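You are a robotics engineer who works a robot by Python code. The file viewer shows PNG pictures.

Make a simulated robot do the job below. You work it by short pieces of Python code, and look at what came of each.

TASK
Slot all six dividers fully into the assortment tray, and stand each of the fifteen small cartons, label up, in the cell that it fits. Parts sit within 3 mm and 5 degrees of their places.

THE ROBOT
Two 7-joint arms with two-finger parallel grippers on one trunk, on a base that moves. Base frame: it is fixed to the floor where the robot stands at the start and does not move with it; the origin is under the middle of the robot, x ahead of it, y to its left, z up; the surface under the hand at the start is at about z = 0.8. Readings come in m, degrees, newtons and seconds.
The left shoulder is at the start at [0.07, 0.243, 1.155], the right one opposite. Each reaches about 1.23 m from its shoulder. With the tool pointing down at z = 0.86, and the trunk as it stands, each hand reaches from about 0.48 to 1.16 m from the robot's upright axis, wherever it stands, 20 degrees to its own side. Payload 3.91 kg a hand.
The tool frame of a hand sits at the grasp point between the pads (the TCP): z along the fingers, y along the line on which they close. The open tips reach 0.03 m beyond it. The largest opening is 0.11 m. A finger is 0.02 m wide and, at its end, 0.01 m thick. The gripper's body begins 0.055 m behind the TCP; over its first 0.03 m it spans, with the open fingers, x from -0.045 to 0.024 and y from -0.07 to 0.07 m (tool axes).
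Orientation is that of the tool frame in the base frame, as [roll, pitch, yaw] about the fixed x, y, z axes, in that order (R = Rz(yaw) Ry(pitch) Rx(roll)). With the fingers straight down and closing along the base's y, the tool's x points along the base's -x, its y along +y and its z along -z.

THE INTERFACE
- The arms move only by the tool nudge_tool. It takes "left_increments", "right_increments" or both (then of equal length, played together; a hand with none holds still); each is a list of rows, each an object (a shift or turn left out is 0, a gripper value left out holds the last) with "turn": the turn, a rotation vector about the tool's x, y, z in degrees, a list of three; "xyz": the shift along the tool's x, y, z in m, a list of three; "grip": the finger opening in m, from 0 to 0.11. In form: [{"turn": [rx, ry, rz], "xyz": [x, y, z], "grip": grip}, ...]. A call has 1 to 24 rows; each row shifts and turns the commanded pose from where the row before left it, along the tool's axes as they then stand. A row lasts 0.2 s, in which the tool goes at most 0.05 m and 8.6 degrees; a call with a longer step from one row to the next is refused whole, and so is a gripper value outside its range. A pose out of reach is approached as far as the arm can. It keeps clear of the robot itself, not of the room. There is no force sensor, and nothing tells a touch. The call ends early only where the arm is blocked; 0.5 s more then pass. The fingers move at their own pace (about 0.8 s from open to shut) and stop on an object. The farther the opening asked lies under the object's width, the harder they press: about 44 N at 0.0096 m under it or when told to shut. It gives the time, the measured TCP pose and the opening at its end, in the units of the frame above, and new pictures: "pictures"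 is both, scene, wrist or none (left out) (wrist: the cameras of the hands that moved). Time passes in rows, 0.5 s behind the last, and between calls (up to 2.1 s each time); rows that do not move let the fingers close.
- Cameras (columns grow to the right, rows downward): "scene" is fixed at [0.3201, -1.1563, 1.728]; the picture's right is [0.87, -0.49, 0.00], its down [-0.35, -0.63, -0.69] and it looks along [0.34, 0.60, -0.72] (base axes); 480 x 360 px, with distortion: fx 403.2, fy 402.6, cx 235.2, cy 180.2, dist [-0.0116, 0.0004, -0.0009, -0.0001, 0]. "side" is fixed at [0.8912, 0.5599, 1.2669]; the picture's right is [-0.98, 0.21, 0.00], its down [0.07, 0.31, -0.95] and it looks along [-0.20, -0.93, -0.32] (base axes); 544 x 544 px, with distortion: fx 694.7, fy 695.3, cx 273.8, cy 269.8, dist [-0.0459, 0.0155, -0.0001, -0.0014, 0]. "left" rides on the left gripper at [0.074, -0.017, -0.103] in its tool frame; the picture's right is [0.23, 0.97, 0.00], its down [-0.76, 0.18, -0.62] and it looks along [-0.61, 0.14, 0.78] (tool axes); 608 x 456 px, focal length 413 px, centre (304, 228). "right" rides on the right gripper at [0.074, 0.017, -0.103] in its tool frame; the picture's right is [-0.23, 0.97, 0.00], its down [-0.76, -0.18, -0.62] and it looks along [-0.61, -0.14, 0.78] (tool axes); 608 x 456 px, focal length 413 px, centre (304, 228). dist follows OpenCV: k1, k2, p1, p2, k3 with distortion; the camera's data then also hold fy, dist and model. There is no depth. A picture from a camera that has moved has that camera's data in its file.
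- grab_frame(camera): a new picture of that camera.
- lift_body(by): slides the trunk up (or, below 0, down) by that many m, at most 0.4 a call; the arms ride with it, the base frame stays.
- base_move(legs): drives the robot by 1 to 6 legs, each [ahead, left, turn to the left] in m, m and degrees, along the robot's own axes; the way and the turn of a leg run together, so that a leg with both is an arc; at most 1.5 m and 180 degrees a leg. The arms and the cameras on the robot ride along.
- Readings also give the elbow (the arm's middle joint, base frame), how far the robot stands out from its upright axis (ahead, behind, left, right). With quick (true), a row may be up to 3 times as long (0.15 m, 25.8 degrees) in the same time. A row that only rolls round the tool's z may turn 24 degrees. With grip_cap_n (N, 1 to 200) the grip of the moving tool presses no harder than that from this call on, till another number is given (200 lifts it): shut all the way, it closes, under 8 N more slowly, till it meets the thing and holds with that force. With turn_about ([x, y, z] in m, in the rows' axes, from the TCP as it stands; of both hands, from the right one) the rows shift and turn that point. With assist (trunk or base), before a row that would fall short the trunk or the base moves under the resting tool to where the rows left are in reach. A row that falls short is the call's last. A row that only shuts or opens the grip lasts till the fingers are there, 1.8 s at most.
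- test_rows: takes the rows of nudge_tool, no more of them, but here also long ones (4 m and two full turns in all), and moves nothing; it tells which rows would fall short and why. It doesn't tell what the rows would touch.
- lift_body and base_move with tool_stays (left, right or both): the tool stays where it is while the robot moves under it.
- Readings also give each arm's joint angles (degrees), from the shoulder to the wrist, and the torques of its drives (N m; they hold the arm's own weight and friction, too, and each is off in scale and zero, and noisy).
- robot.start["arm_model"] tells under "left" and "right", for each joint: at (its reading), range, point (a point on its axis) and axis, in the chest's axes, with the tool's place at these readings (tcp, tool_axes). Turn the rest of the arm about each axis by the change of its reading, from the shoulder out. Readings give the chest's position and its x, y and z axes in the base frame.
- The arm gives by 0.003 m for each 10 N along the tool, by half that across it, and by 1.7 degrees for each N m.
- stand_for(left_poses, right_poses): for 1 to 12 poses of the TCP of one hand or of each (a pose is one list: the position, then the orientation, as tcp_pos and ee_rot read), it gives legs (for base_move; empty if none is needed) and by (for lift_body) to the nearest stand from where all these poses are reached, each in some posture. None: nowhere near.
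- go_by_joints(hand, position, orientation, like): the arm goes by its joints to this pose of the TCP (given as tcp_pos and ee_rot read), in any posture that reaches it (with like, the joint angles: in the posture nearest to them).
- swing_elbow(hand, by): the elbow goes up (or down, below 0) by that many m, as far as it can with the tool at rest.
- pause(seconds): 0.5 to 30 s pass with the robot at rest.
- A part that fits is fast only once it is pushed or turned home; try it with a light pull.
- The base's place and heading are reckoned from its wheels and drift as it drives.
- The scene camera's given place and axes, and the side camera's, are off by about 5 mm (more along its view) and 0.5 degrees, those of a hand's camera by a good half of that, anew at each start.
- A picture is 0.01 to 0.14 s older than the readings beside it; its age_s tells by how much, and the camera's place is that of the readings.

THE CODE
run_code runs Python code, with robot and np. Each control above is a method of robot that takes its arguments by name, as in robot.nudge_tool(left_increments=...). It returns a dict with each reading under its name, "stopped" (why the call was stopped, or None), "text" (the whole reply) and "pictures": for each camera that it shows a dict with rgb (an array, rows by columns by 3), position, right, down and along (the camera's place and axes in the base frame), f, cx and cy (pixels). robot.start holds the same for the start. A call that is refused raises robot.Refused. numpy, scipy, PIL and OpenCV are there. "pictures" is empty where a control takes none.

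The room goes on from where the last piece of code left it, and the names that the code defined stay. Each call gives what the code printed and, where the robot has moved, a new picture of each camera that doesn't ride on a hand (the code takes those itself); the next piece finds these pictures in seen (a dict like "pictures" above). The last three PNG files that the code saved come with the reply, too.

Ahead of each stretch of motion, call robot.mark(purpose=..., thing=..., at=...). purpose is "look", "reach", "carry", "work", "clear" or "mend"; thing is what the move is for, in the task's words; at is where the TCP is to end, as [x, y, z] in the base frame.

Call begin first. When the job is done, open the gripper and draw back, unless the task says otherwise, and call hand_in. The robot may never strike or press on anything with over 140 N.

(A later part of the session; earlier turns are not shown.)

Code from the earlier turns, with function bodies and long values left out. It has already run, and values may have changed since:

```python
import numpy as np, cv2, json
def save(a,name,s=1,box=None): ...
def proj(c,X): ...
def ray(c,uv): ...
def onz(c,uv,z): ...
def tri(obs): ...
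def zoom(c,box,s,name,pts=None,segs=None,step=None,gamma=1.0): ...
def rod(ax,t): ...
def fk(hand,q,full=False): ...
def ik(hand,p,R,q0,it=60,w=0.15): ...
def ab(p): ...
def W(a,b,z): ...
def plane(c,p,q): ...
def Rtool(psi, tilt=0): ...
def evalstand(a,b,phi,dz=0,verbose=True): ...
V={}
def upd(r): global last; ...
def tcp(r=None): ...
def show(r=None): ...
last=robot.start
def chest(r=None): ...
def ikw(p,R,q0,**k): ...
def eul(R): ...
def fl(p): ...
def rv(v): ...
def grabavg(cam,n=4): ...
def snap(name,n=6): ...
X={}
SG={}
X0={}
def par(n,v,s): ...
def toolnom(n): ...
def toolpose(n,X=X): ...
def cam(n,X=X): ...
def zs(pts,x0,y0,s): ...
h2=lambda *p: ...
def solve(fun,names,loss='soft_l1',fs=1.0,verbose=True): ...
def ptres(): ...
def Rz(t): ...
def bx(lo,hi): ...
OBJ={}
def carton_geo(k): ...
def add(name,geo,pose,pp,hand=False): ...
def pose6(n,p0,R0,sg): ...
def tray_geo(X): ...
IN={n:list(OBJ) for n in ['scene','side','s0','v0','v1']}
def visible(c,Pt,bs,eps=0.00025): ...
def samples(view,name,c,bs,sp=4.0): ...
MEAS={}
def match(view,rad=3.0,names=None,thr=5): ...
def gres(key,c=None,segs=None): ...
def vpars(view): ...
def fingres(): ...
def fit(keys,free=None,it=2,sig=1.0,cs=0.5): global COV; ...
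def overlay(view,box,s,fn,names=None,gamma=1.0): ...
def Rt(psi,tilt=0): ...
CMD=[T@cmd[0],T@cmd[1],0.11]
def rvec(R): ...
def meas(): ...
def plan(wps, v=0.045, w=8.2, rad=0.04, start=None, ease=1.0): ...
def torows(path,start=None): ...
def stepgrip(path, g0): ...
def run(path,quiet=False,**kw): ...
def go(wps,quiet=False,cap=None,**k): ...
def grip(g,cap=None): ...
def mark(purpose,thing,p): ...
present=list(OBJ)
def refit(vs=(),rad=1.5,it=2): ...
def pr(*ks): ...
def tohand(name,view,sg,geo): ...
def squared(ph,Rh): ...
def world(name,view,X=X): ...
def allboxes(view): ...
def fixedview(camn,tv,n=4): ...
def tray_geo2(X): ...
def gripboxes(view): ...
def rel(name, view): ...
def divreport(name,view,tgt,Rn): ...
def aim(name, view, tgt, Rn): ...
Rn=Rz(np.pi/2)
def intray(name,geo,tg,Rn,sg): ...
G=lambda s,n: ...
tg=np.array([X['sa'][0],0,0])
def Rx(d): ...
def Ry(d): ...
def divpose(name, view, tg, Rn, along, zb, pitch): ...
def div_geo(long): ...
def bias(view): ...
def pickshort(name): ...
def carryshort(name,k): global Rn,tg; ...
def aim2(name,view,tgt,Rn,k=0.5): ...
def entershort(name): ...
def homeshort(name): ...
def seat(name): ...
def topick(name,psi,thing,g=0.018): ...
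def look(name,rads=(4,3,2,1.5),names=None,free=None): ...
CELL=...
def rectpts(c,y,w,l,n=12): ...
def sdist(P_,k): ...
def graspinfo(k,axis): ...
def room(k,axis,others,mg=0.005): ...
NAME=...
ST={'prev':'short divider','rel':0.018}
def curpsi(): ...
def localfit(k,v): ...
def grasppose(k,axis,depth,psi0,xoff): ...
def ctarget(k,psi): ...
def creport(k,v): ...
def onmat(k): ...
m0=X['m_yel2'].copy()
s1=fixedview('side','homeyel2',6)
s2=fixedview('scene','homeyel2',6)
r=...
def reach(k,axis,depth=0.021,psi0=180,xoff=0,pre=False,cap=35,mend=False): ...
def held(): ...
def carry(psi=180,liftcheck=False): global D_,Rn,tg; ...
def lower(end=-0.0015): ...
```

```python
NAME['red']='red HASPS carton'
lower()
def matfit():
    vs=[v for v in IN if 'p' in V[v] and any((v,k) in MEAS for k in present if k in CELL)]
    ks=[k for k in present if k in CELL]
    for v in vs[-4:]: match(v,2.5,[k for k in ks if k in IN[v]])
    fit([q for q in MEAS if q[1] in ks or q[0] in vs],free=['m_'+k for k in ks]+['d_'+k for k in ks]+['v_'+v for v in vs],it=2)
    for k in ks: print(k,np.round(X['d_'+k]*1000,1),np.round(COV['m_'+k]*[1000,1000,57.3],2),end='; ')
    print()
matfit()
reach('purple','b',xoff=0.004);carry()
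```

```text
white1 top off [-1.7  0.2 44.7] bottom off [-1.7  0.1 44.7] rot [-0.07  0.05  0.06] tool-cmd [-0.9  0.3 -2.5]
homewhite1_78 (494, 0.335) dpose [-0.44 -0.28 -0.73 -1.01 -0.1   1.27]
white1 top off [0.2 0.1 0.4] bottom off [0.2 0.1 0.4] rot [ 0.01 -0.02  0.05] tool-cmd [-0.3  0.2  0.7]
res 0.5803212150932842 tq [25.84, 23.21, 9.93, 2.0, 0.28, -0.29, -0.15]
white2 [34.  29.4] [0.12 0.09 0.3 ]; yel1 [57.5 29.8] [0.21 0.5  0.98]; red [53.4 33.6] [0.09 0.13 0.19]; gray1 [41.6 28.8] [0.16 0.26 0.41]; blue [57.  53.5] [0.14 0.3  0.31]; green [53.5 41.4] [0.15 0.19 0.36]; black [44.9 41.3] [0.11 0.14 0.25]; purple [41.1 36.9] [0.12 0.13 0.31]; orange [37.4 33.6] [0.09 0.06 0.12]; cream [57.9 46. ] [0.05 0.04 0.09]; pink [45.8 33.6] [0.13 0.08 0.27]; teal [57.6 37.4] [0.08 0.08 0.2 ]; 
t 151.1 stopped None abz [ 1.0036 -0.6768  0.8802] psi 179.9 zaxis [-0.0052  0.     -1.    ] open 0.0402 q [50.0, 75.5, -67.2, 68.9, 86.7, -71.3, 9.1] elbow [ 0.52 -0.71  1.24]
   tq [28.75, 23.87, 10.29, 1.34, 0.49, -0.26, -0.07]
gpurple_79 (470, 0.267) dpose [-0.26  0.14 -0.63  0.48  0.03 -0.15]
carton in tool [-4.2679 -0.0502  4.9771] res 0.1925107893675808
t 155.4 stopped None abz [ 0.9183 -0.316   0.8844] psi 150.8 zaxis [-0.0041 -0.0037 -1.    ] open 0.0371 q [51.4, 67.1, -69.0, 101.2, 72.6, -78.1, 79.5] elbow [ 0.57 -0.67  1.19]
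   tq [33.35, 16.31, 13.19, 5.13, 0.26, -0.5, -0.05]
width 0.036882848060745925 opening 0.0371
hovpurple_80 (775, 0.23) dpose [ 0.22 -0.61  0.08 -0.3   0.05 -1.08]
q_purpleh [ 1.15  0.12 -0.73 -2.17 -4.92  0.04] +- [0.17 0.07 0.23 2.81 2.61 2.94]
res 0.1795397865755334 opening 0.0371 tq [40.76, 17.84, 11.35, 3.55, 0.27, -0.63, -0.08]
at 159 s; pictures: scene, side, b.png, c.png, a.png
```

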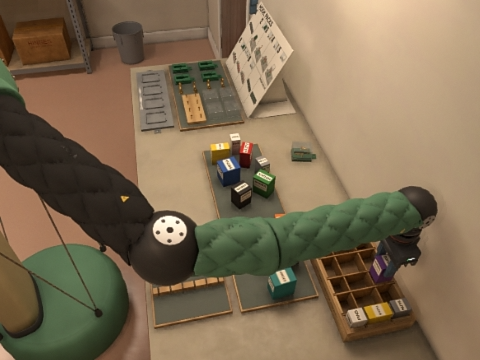

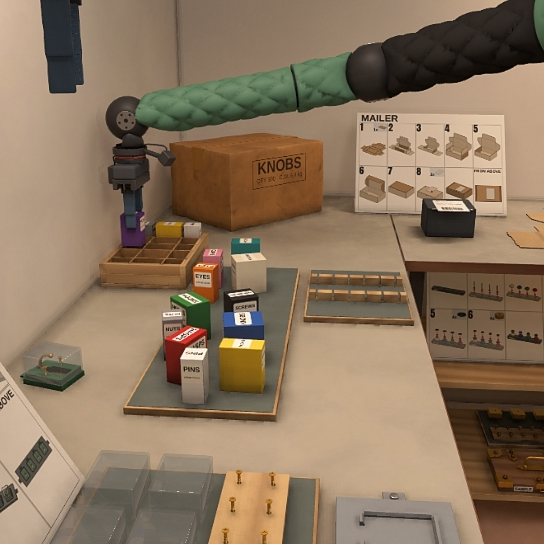

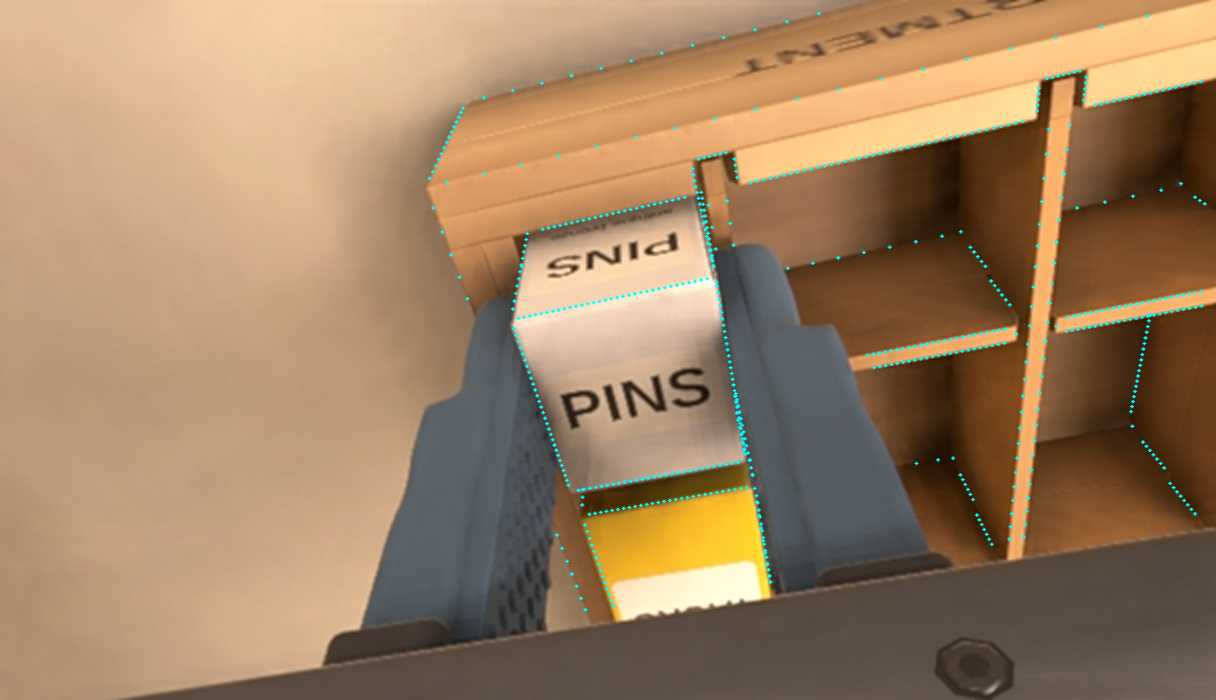

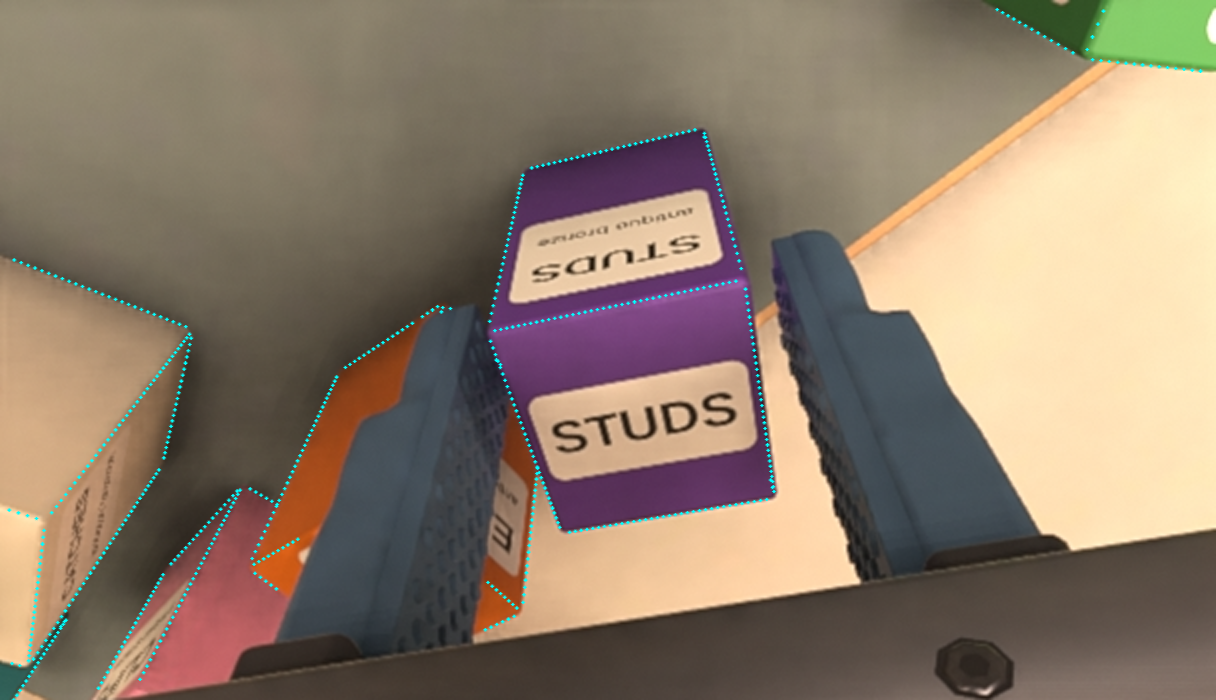

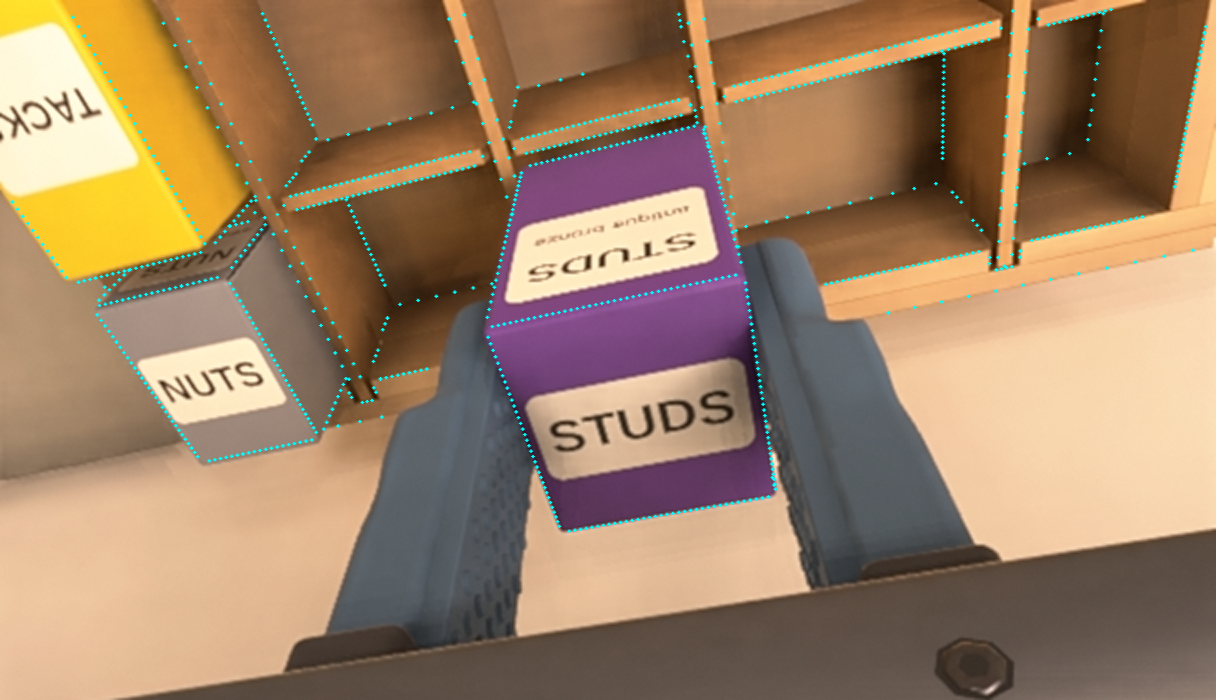

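```python
lower()
reach('teal','b');carry();lower()
reach('orange','b',psi0=200);carry()
```

```text
purple top off [-1.2  1.2 45.7] bottom off [-1.   1.6 45.7] rot [ 0.38 -0.18 -0.14] tool-cmd [-0.1  1.1 -1.9]
homepurple_81 (747, 0.216) dpose [ 0.18 -0.49 -0.12 -0.29  0.42 -0.8 ]
purple top off [ 0.2 -0.6  1.5] bottom off [ 0.4 -0.7  1.5] rot [-0.03 -0.23  0.32] tool-cmd [ 0.1 -0.1  2. ]
res 0.1990045886487477 tq [36.24, 16.11, 7.99, 2.79, 0.06, -0.52, -0.07]
t 161.7 stopped None abz [ 1.1103 -0.5859  0.8781] psi 180.2 zaxis [-0.0017 -0.0018 -1.    ] open 0.0472 q [57.9, 61.6, -66.5, 56.0, 80.4, -77.1, 9.1] elbow [ 0.61 -0.63  1.2 ]
   tq [40.73, 18.03, 10.12, 2.39, 0.23, -0.6, -0.11]
gteal_82 (320, 0.392) dpose [ 0.03 -0.28  0.51  0.89 -0.09 -0.64]
carton in tool [-0.96    0.565   5.8952] res 0.37719801853096824
t 165.3 stopped None abz [ 0.868  -0.5504  0.8835] psi 185.6 zaxis [-0.0035 -0.0003 -1.    ] open 0.0371 q [43.1, 85.6, -68.3, 99.4, 82.0, -65.5, 26.2] elbow [ 0.45 -0.76  1.29]
   tq [22.45, 26.06, 13.07, 2.49, 0.26, -0.27, -0.05]
width 0.0373634484547413 opening 0.0371
hovteal_83 (939, 0.269) dpose [-0.05 -0.21  0.21  0.89 -0.11  0.2 ]
q_tealh [ 0.51 -0.05 -0.12 -1.79  1.36 -2.15] +- [0.13 0.07 0.2  2.61 2.33 2.54]
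res 0.31125243262785074 opening 0.0371 tq [35.39, 20.37, 13.86, 2.32, 0.23, -0.53, -0.06]
teal top off [-1.1  0.7 44.9] bottom off [-1.3  0.6 44.9] rot [-0.09  0.14  0.47] tool-cmd [-0.6  0.7 -2. ]
hometeal_84 (843, 0.322) dpose [ 0.28  0.25 -0.33  0.95  0.47  0.75]
teal top off [-0.2 -0.4  0.4] bottom off [-0.4 -0.5  0.4] rot [-0.11  0.18 -0.04] tool-cmd [-0.5 -0.   0.9]
res 0.4975693521554148 tq [33.63, 18.84, 11.08, 2.72, 0.26, -0.18, -0.1]
t 171.3 stopped None abz [ 1.0563 -0.5858  0.8798] psi 179.6 zaxis [-0.0018 -0.0017 -1.    ] open 0.0471 q [54.0, 68.3, -66.3, 67.8, 81.7, -75.6, 15.1] elbow [ 0.57 -0.67  1.21]
   tq [35.15, 20.89, 12.41, 2.2, 0.24, -0.54, -0.14]
gorange_85 (214, 0.245) dpose [-0.04  0.18  0.55  1.02 -0.09 -1.69]
carton in tool [-0.0697 -0.7093  5.5467] res 0.23299507797822472
t 175.8 stopped None abz [ 0.9193 -0.3785  0.8837] psi 261.9 zaxis [-0.0022 -0.0032 -1.    ] open 0.0368 q [52.1, 71.7, -71.2, 100.0, 75.0, -74.8, -36.5] elbow [ 0.54 -0.69  1.22]
   tq [31.19, 16.68, 13.4, 4.09, 0.16, -0.58, -0.13]
width 0.03742044485472298 opening 0.0368
hovorange_86 (1026, 0.258) dpose [ 0.29 -0.2  -0.14  0.83 -0.08 -0.93]
q_orangeh [ 0.18  0.04 -0.36 -1.61 -4.06 -0.46] +- [0.18 0.08 0.26 2.48 2.51 3.25]
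res 0.1830772289583898 opening 0.0368 tq [31.8, 22.31, 14.16, 2.55, 0.21, -0.37, -0.05]
at 180 s; pictures: scene, side, b.png, c.png, a.png
```

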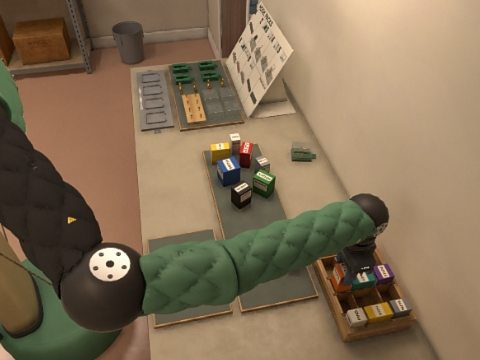

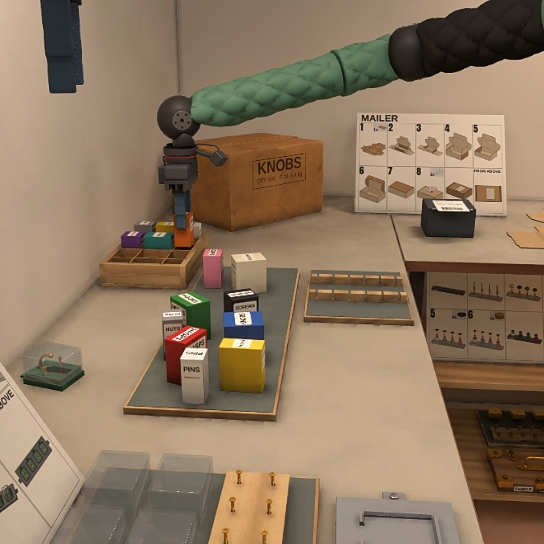

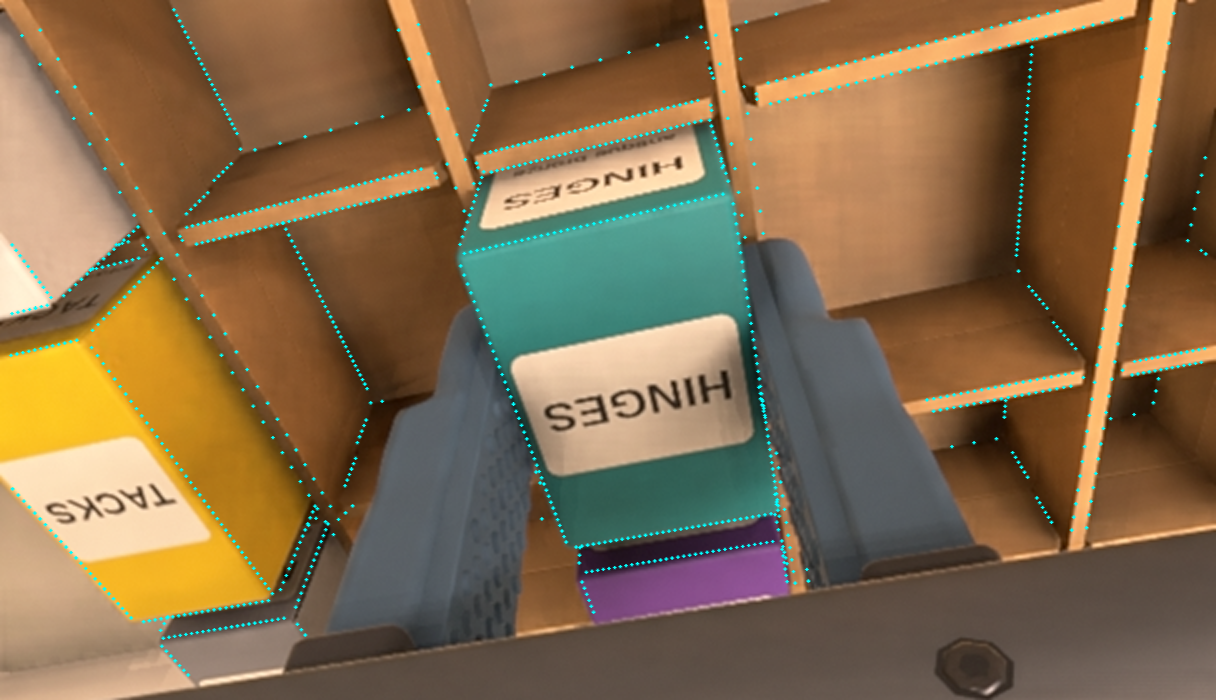

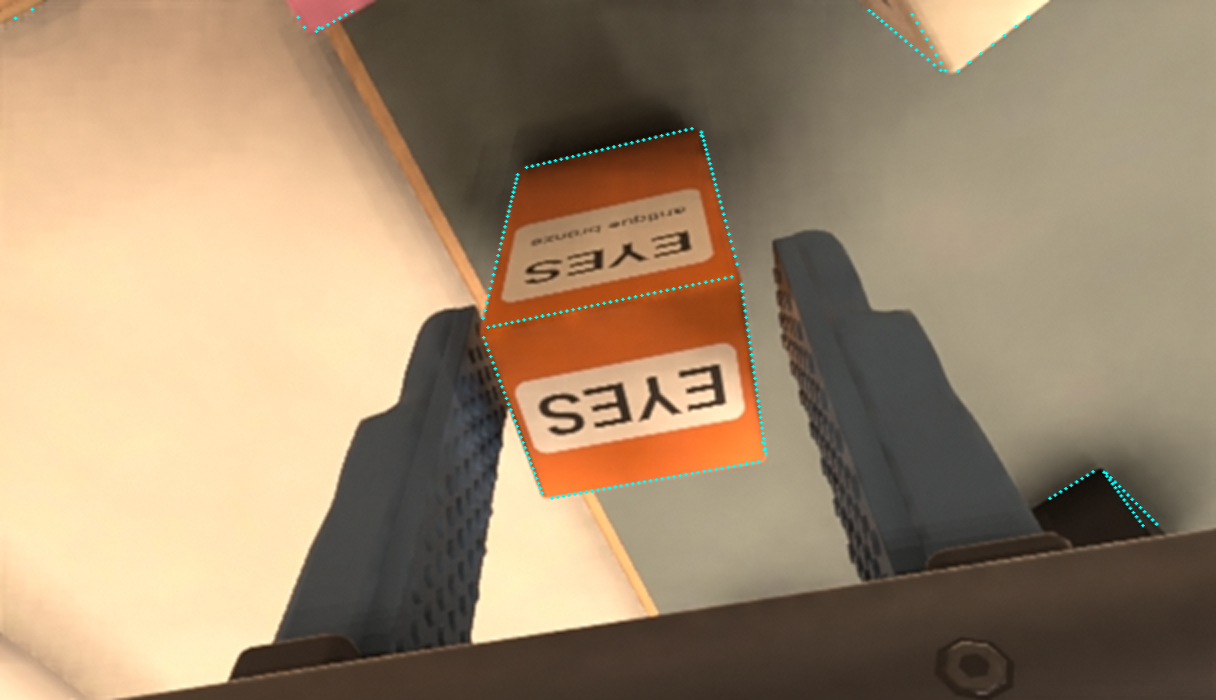

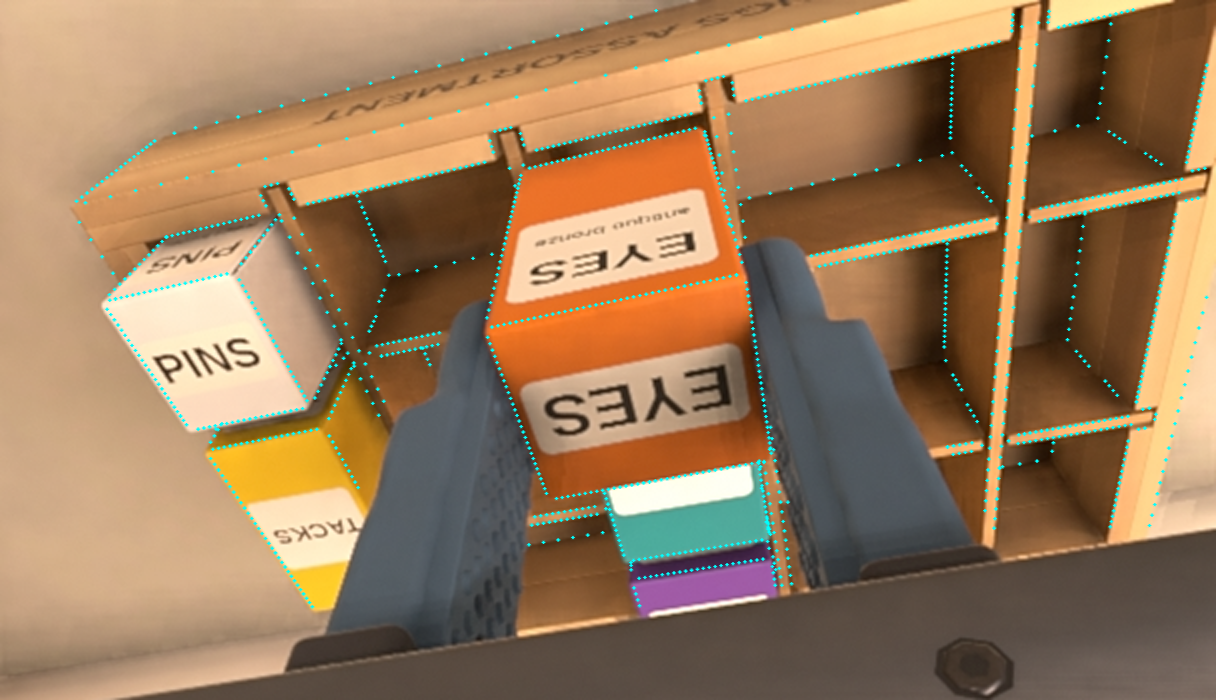

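```python
lower()
reach('gray1','b',xoff=0.004);carry();lower()
reach('yel1','b',pre=True);carry()
```

```text
orange top off [-1.2 -0.4 46.4] bottom off [-0.7 -0.5 46.4] rot [-0.09 -0.4   0.42] tool-cmd [-1.  -0.4 -0.7]
homeorange_87 (768, 0.332) dpose [-1.2   0.51 -0.33  0.25  0.3   0.61]
orange top off [0.1 0.1 0.8] bottom off [0.5 0.1 0.8] rot [-0.01 -0.37 -0.02] tool-cmd [-0.4 -0.1  1.9]
res 0.3523132540286589 tq [27.05, 20.88, 9.75, 1.82, 0.42, -0.94, -0.09]
t 183.0 stopped None abz [ 1.0043 -0.5844  0.8788] psi 179.8 zaxis [-0.007  0.    -1.   ] open 0.0471 q [50.1, 73.5, -66.4, 76.7, 82.7, -72.8, 19.2] elbow [ 0.53 -0.7   1.23]
   tq [31.13, 23.86, 12.8, 2.36, 0.39, -0.47, -0.04]
ggray1_88 (425, 0.347) dpose [-0.47  0.17 -0.73  0.39  0.13  0.18]
carton in tool [-4.5008  0.328   5.6377] res 0.5697758531487902
t 187.6 stopped None abz [ 0.9249 -0.1408  0.885 ] psi 105.5 zaxis [-0.0034 -0.0009 -1.    ] open 0.0292 q [54.0, 51.9, -68.4, 99.3, 67.2, -85.7, 135.6] elbow [ 0.64 -0.56  1.13]
   tq [41.64, 8.96, 14.03, 6.93, 0.08, -0.55, -0.14]
width 0.028825217705677125 opening 0.0292
hovgray1_89 (598, 0.317) dpose [ 0.18  0.14 -0.35 -0.66 -0.15 -0.65]
q_gray1h [ 0.64  0.02  0.1  -1.55 -4.51 -2.77] +- [0.17 0.08 0.26 2.26 2.33 3.2 ]
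res 0.2014217315298624 opening 0.0292 tq [43.05, 14.13, 13.49, 4.01, 0.12, -0.52, -0.12]
gray1 top off [-0.8 -0.  44.2] bottom off [-0.4  0.2 44.2] rot [ 0.22 -0.36  0.35] tool-cmd [-0.2 -0.  -2.5]
homegray1_90 (508, 0.394) dpose [ 0.52  0.2   0.31  0.14  0.38 -0.08]
gray1 top off [ 0.3 -0.3  0.5] bottom off [ 0.4 -0.6  0.5] rot [-0.25 -0.07 -0.17] tool-cmd [ 0.2 -0.3  0.7]
res 0.2582932291554057 tq [38.67, 13.78, 8.9, 3.12, 0.51, -0.67, -0.34]
t 194.1 stopped None abz [ 1.1081 -0.4849  0.8799] psi 179.6 zaxis [-0.0035 -0.0035 -1.    ] open 0.0391 q [58.0, 59.2, -66.8, 63.5, 77.6, -78.4, 19.5] elbow [ 0.62 -0.61  1.19]
   tq [40.1, 16.77, 11.17, 3.19, 0.02, -0.42, -0.07]
preyel1_91 (411, 0.323) dpose [-1.12 -0.    0.53 -0.61  0.1  -0.1 ]
moved by [-0.0016 -0.0316  0.    ] 177.6941355879344 res 0.3855246076030979
gyel1_92 (442, 0.346) dpose [ 0.24  0.14  0.38 -0.43 -0.42 -0.55]
carton in tool [-0.5945  0.8746  5.8962] res 0.3837015069978229
t 200.1 stopped None abz [ 0.8092 -0.0514  0.8844] psi 177.8 zaxis [ 0.0001  0.0017 -1.    ] open 0.0294 q [54.8, 48.5, -74.7, 111.4, 64.1, -87.0, 79.6] elbow [ 0.65 -0.54  1.13]
   tq [39.41, 5.86, 12.06, 7.19, 0.58, -0.68, -0.11]
width 0.029786870061971015 opening 0.0294
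hovyel1_93 (832, 0.366) dpose [-0.69 -0.12 -0.33 -0.98 -0.52 -1.56]
q_yel1h [ 0.43  0.03  0.27 -2.45 -5.62 -3.32] +- [0.13 0.07 0.22 2.24 2.05 2.22]
res 0.24120523715988637 opening 0.0294 tq [37.41, 17.41, 14.8, 3.55, 0.26, -0.5, 0.07]
at 205 s; pictures: scene, side, b.png, c.png, a.png
```

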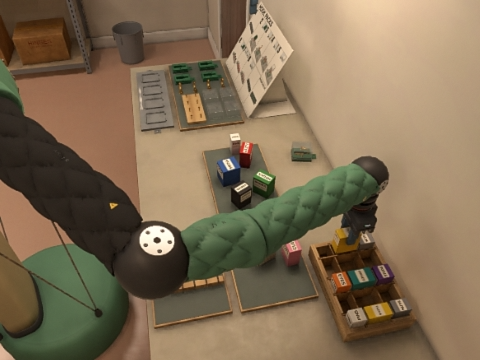

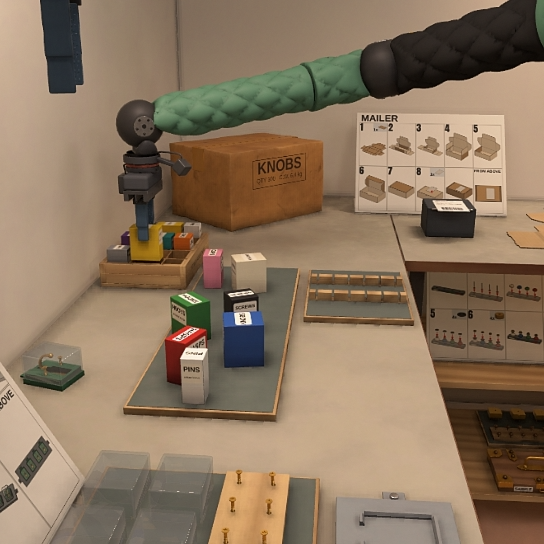

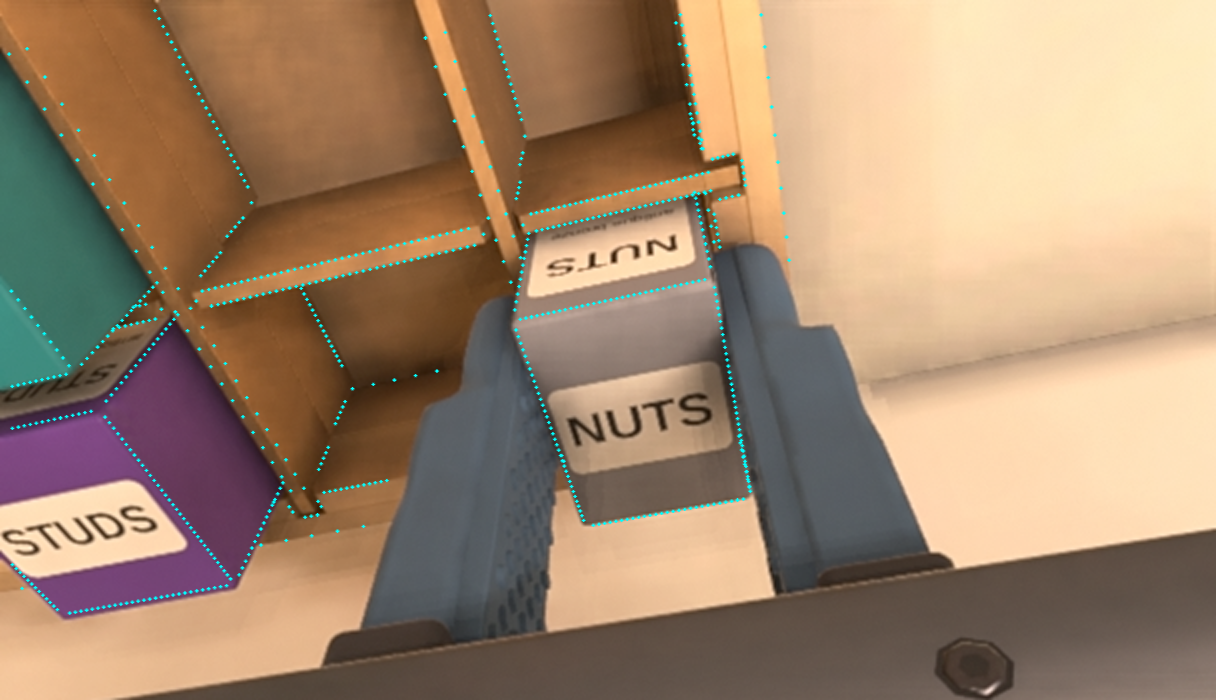

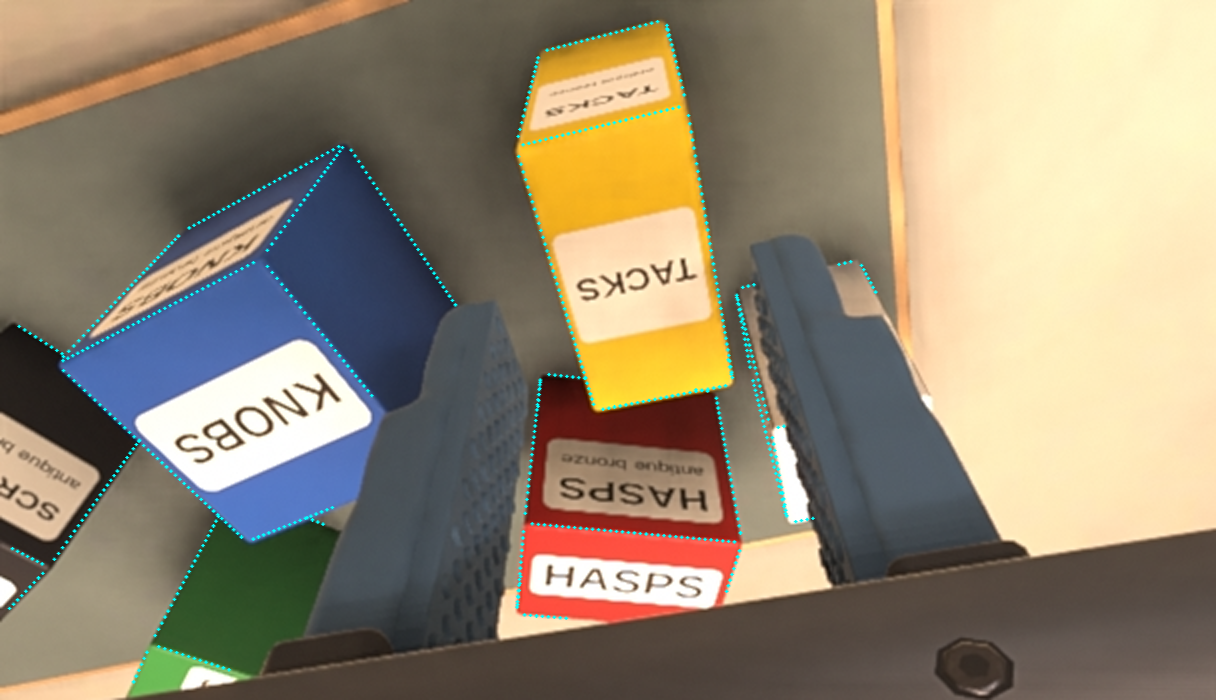

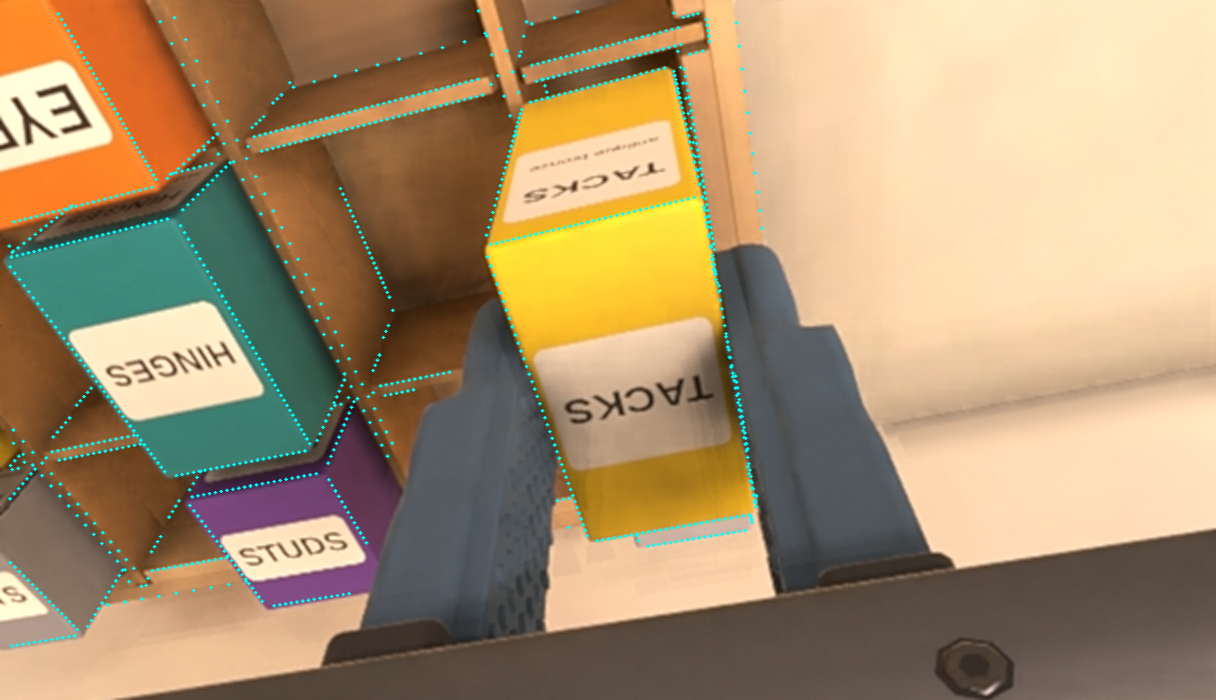

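```python
NAME['blue']='blue KNOBS carton'
lower();matfit()
reach('white2','b',psi0=200);carry();lower()
reach('blue','a',psi0=120);carry(psi=90)
```

```text
yel1 top off [-0.1 -0.1 44.6] bottom off [ 0.4 -0.5 44.6] rot [-0.31 -0.37  0.24] tool-cmd [ 0.4 -0.1 -2. ]
homeyel1_94 (656, 0.452) dpose [-0.05 -0.35 -0.66 -0.6   0.64 -0.57]
yel1 top off [-0.4 -0.8  0.1] bottom off [-0.3 -0.4  0.1] rot [ 0.31 -0.1   0.29] tool-cmd [-0.2 -0.8  0.6]
res 0.4052235037094245 tq [34.7, 17.14, 10.39, 3.17, 0.51, -0.8, -0.12]
white2 [33.9 29.5] [0.08 0.06 0.2 ]; red [53.3 33.6] [0.06 0.06 0.13]; blue [57.1 53.5] [0.07 0.08 0.12]; green [53.6 41.4] [0.09 0.11 0.19]; black [45.2 41.4] [0.07 0.09 0.21]; cream [57.8 45.9] [0.04 0.03 0.08]; pink [45.8 33.7] [0.09 0.06 0.19]; 
t 207.1 stopped None abz [ 1.0556 -0.4857  0.8799] psi 180.0 zaxis [-0.0035  0.0052 -1.    ] open 0.0401 q [55.6, 65.2, -68.2, 74.0, 79.3, -76.3, 24.3] elbow [ 0.59 -0.65  1.2 ]
   tq [36.91, 17.13, 11.92, 2.53, 0.26, -0.26, -0.13]
gwhite2_95 (260, 0.273) dpose [-0.12 -1.04 -0.1  -0.32  0.14 -0.63]
carton in tool [-1.5953 -1.5732  6.2216] res 0.3224153969263172
t 212.1 stopped None abz [ 0.8663 -0.0152  0.8845] psi 269.8 zaxis [-0.0035  0.     -1.    ] open 0.0286 q [60.8, 43.8, -78.8, 102.5, 67.1, -85.1, -15.1] elbow [ 0.69 -0.48  1.14]
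   tq [44.95, 3.01, 13.77, 7.84, 0.11, -0.56, -0.03]
width 0.029522951775146748 opening 0.0286
hovwhite2_96 (862, 0.364) dpose [ 0.06  0.14 -0.17  0.08  0.51 -0.45]
q_white2h [ 0.5   0.03 -0.56 -6.61 -0.45  2.56] +- [0.18 0.08 0.29 2.38 2.37 3.09]
res 0.22727626262535897 opening 0.0286 tq [34.78, 19.92, 13.73, 3.39, 0.3, -0.45, -0.2]
white2 top off [-0.  -1.2 45.5] bottom off [ 0.5 -1.3 45.5] rot [-0.11 -0.45  0.2 ] tool-cmd [ 0.4 -1.2 -1.9]
homewhite2_97 (528, 0.375) dpose [-0.26 -0.23 -0.17  0.55  0.25  0.68]
white2 top off [-0.1  0.4 -0.1] bottom off [ 0.   0.5 -0.1] rot [ 0.07 -0.09  0.18] tool-cmd [ 0.1 -0.2  0.4]
res 0.44907968118794317 tq [31.25, 19.03, 11.23, 3.37, 0.27, -0.66, -0.14]
t 219.1 stopped None abz [ 1.0036 -0.4846  0.8798] psi 180.2 zaxis [-0.0035 -0.0035 -1.    ] open 0.0397 q [51.6, 70.1, -67.2, 83.1, 78.7, -74.8, 28.9] elbow [ 0.55 -0.68  1.21]
   tq [31.73, 19.78, 12.03, 4.11, 0.25, -0.54, -0.02]
gblue_98 (313, 0.388) dpose [ 0.07  0.23  0.24 -0.52  0.04  0.75]
carton in tool [1.0655 0.642  4.7478] res 0.40226484840811527
t 224.0 stopped None abz [ 0.8189 -0.1393  0.8839] psi 100.8 zaxis [-0.0003  0.0017 -1.    ] open 0.0572 q [49.1, 56.3, -68.5, 113.0, 64.3, -85.8, 149.6] elbow [ 0.61 -0.6   1.13]
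   tq [36.97, 12.14, 13.46, 7.8, 0.05, -0.52, -0.13]
width 0.057115414087691774 opening 0.0572
hovblue_99 (662, 0.268) dpose [ 0.96  0.15 -0.17 -1.04  1.05 -0.7 ]
q_blueh [ 0.01 -0.06  0.    1.36 12.68 -0.5 ] +- [0.11 0.08 0.19 3.26 2.14 2.64]
res 0.26816820276536196 opening 0.0572 tq [37.0, 20.71, 14.38, 4.21, 0.16, -0.52, 0.04]
at 228 s; pictures: scene, side, b.png, c.png, a.png
```

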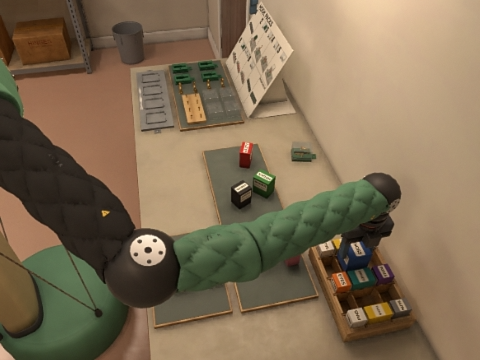

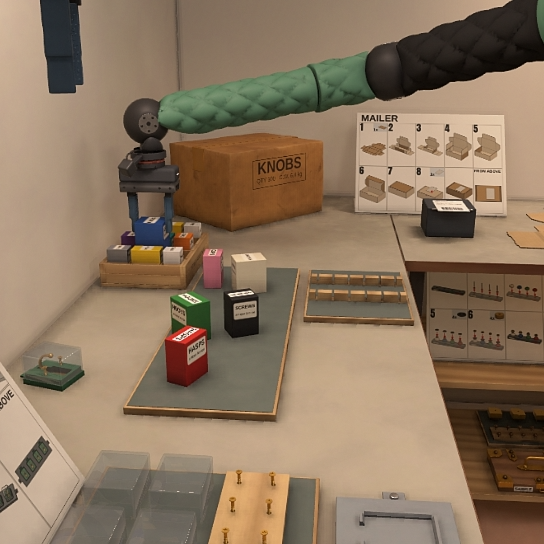

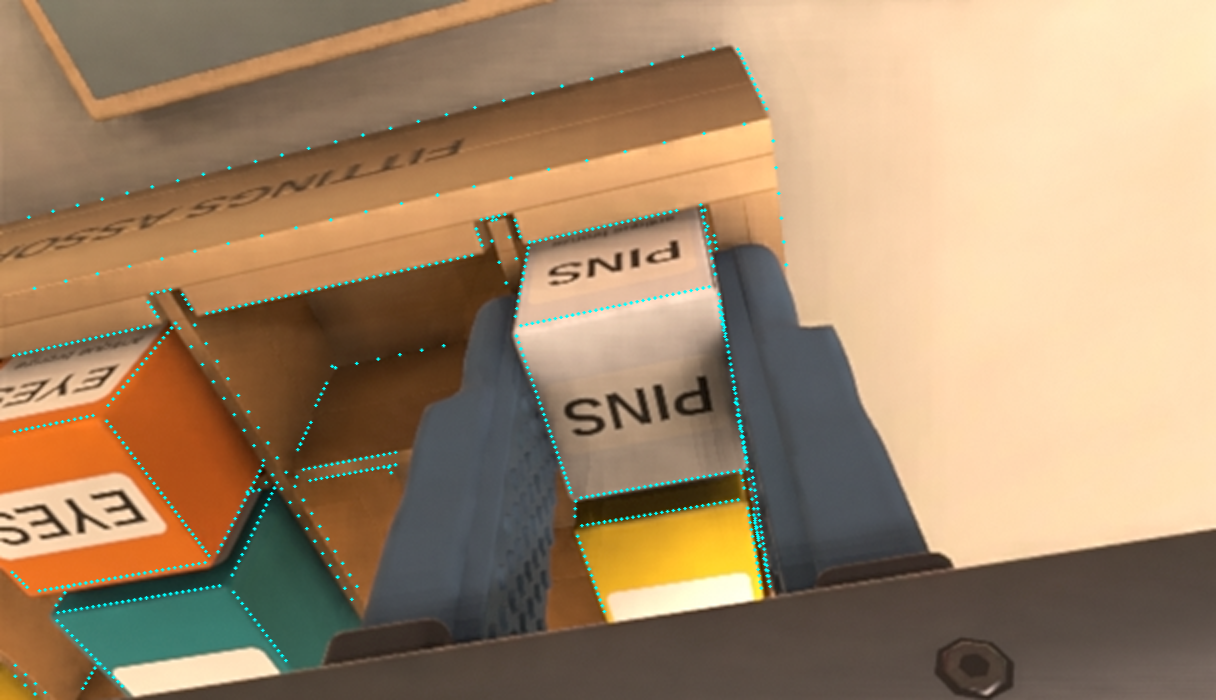

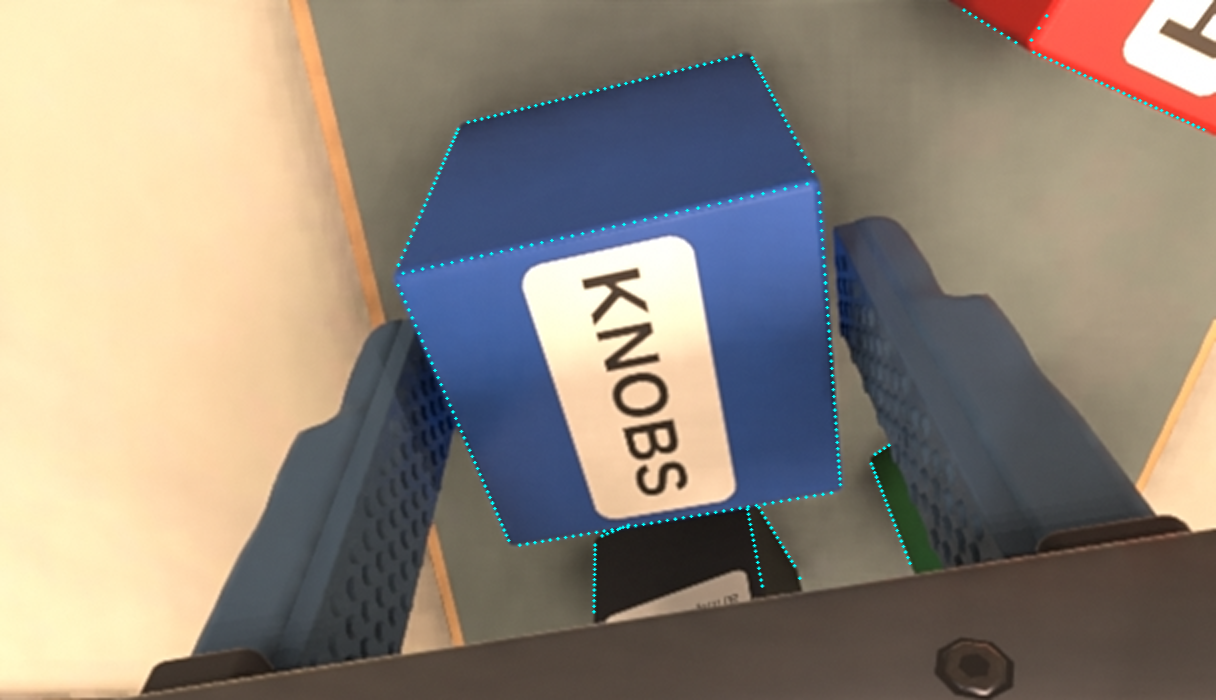

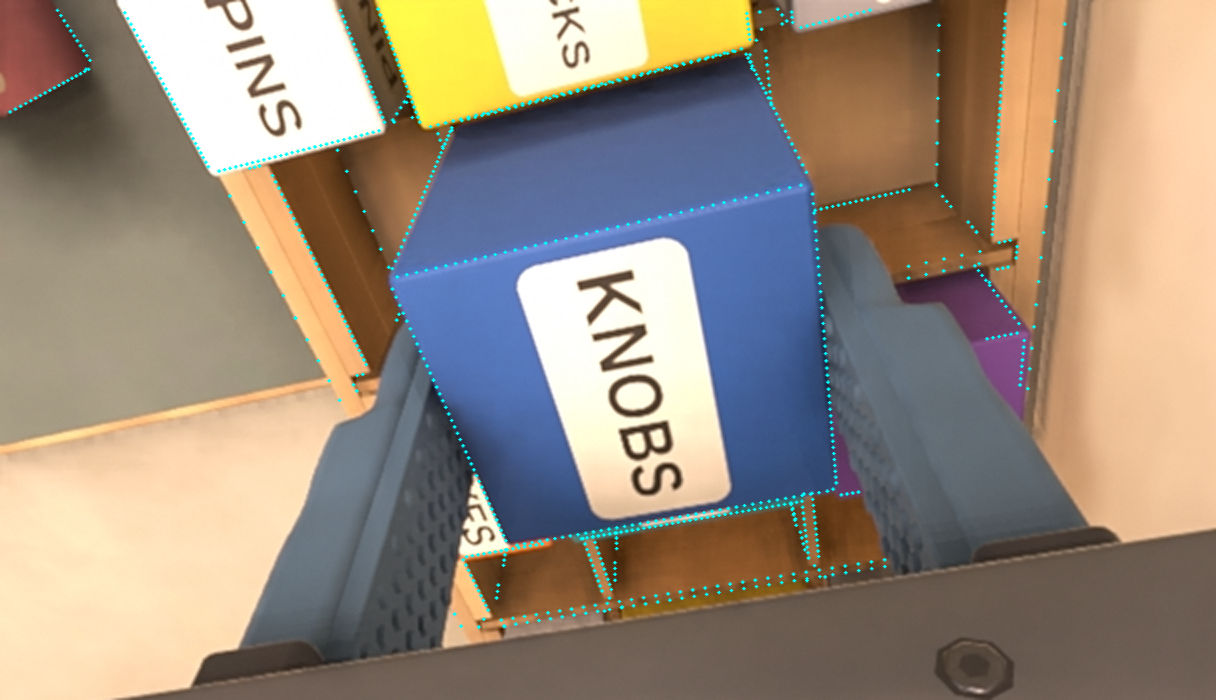

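```python
lower()
reach('cream','a',psi0=110);carry(psi=90)
```

```text
blue top off [ 0.7 -0.3 45.2] bottom off [ 0.5  0.5 45.2] rot [0.71 0.16 0.12] tool-cmd [ 0.8 -0.3 -1.6]
homeblue_100 (647, 0.494) dpose [-0.18  0.45 -0.13 -0.51  0.07 -1.58]
blue top off [ 0.7 -0.5  0.7] bottom off [ 0.8 -0.2  0.7] rot [ 0.26 -0.1   0.16] tool-cmd [ 1.1 -0.7  1.4]
res 0.458737604320815 tq [32.35, 18.97, 10.3, 3.94, 0.42, -0.63, -0.06]
t 231.0 stopped None abz [ 1.0568 -0.5345  0.8775] psi 90.0 zaxis [ 0.0017 -0.0157 -0.9999] open 0.0675 q [50.6, 65.9, -61.3, 71.3, 76.9, -77.3, 110.0] elbow [ 0.57 -0.66  1.2 ]
   tq [37.63, 20.72, 13.01, 3.09, 0.03, -0.34, -0.17]
gcream_101 (308, 0.314) dpose [0.16 0.15 0.54 0.49 0.24 0.16]
carton in tool [ 0.8263 -0.7463  5.3656] res 0.32346469287228996
t 234.8 stopped None abz [ 0.8491 -0.4406  0.8837] psi 110.3 zaxis [-0. -0. -1.] open 0.0573 q [42.1, 80.8, -65.8, 107.2, 75.4, -69.7, 114.2] elbow [ 0.48 -0.74  1.26]
   tq [24.88, 25.08, 13.56, 4.66, 0.1, -0.32, -0.04]
width 0.05780680269356771 opening 0.0573
hovcream_102 (513, 0.318) dpose [ 0.19  0.06 -0.36 -0.44 -0.79 -1.28]
q_creamh [-0.17 -0.25  0.65  0.63  0.91 -1.17] +- [0.14 0.08 0.19 3.34 2.96 2.96]
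res 0.2768668392359227 opening 0.0573 tq [34.29, 24.39, 12.79, 3.9, 0.29, -0.43, 0.05]
at 238 s; pictures: scene, side, b.png, c.png, a.png
```

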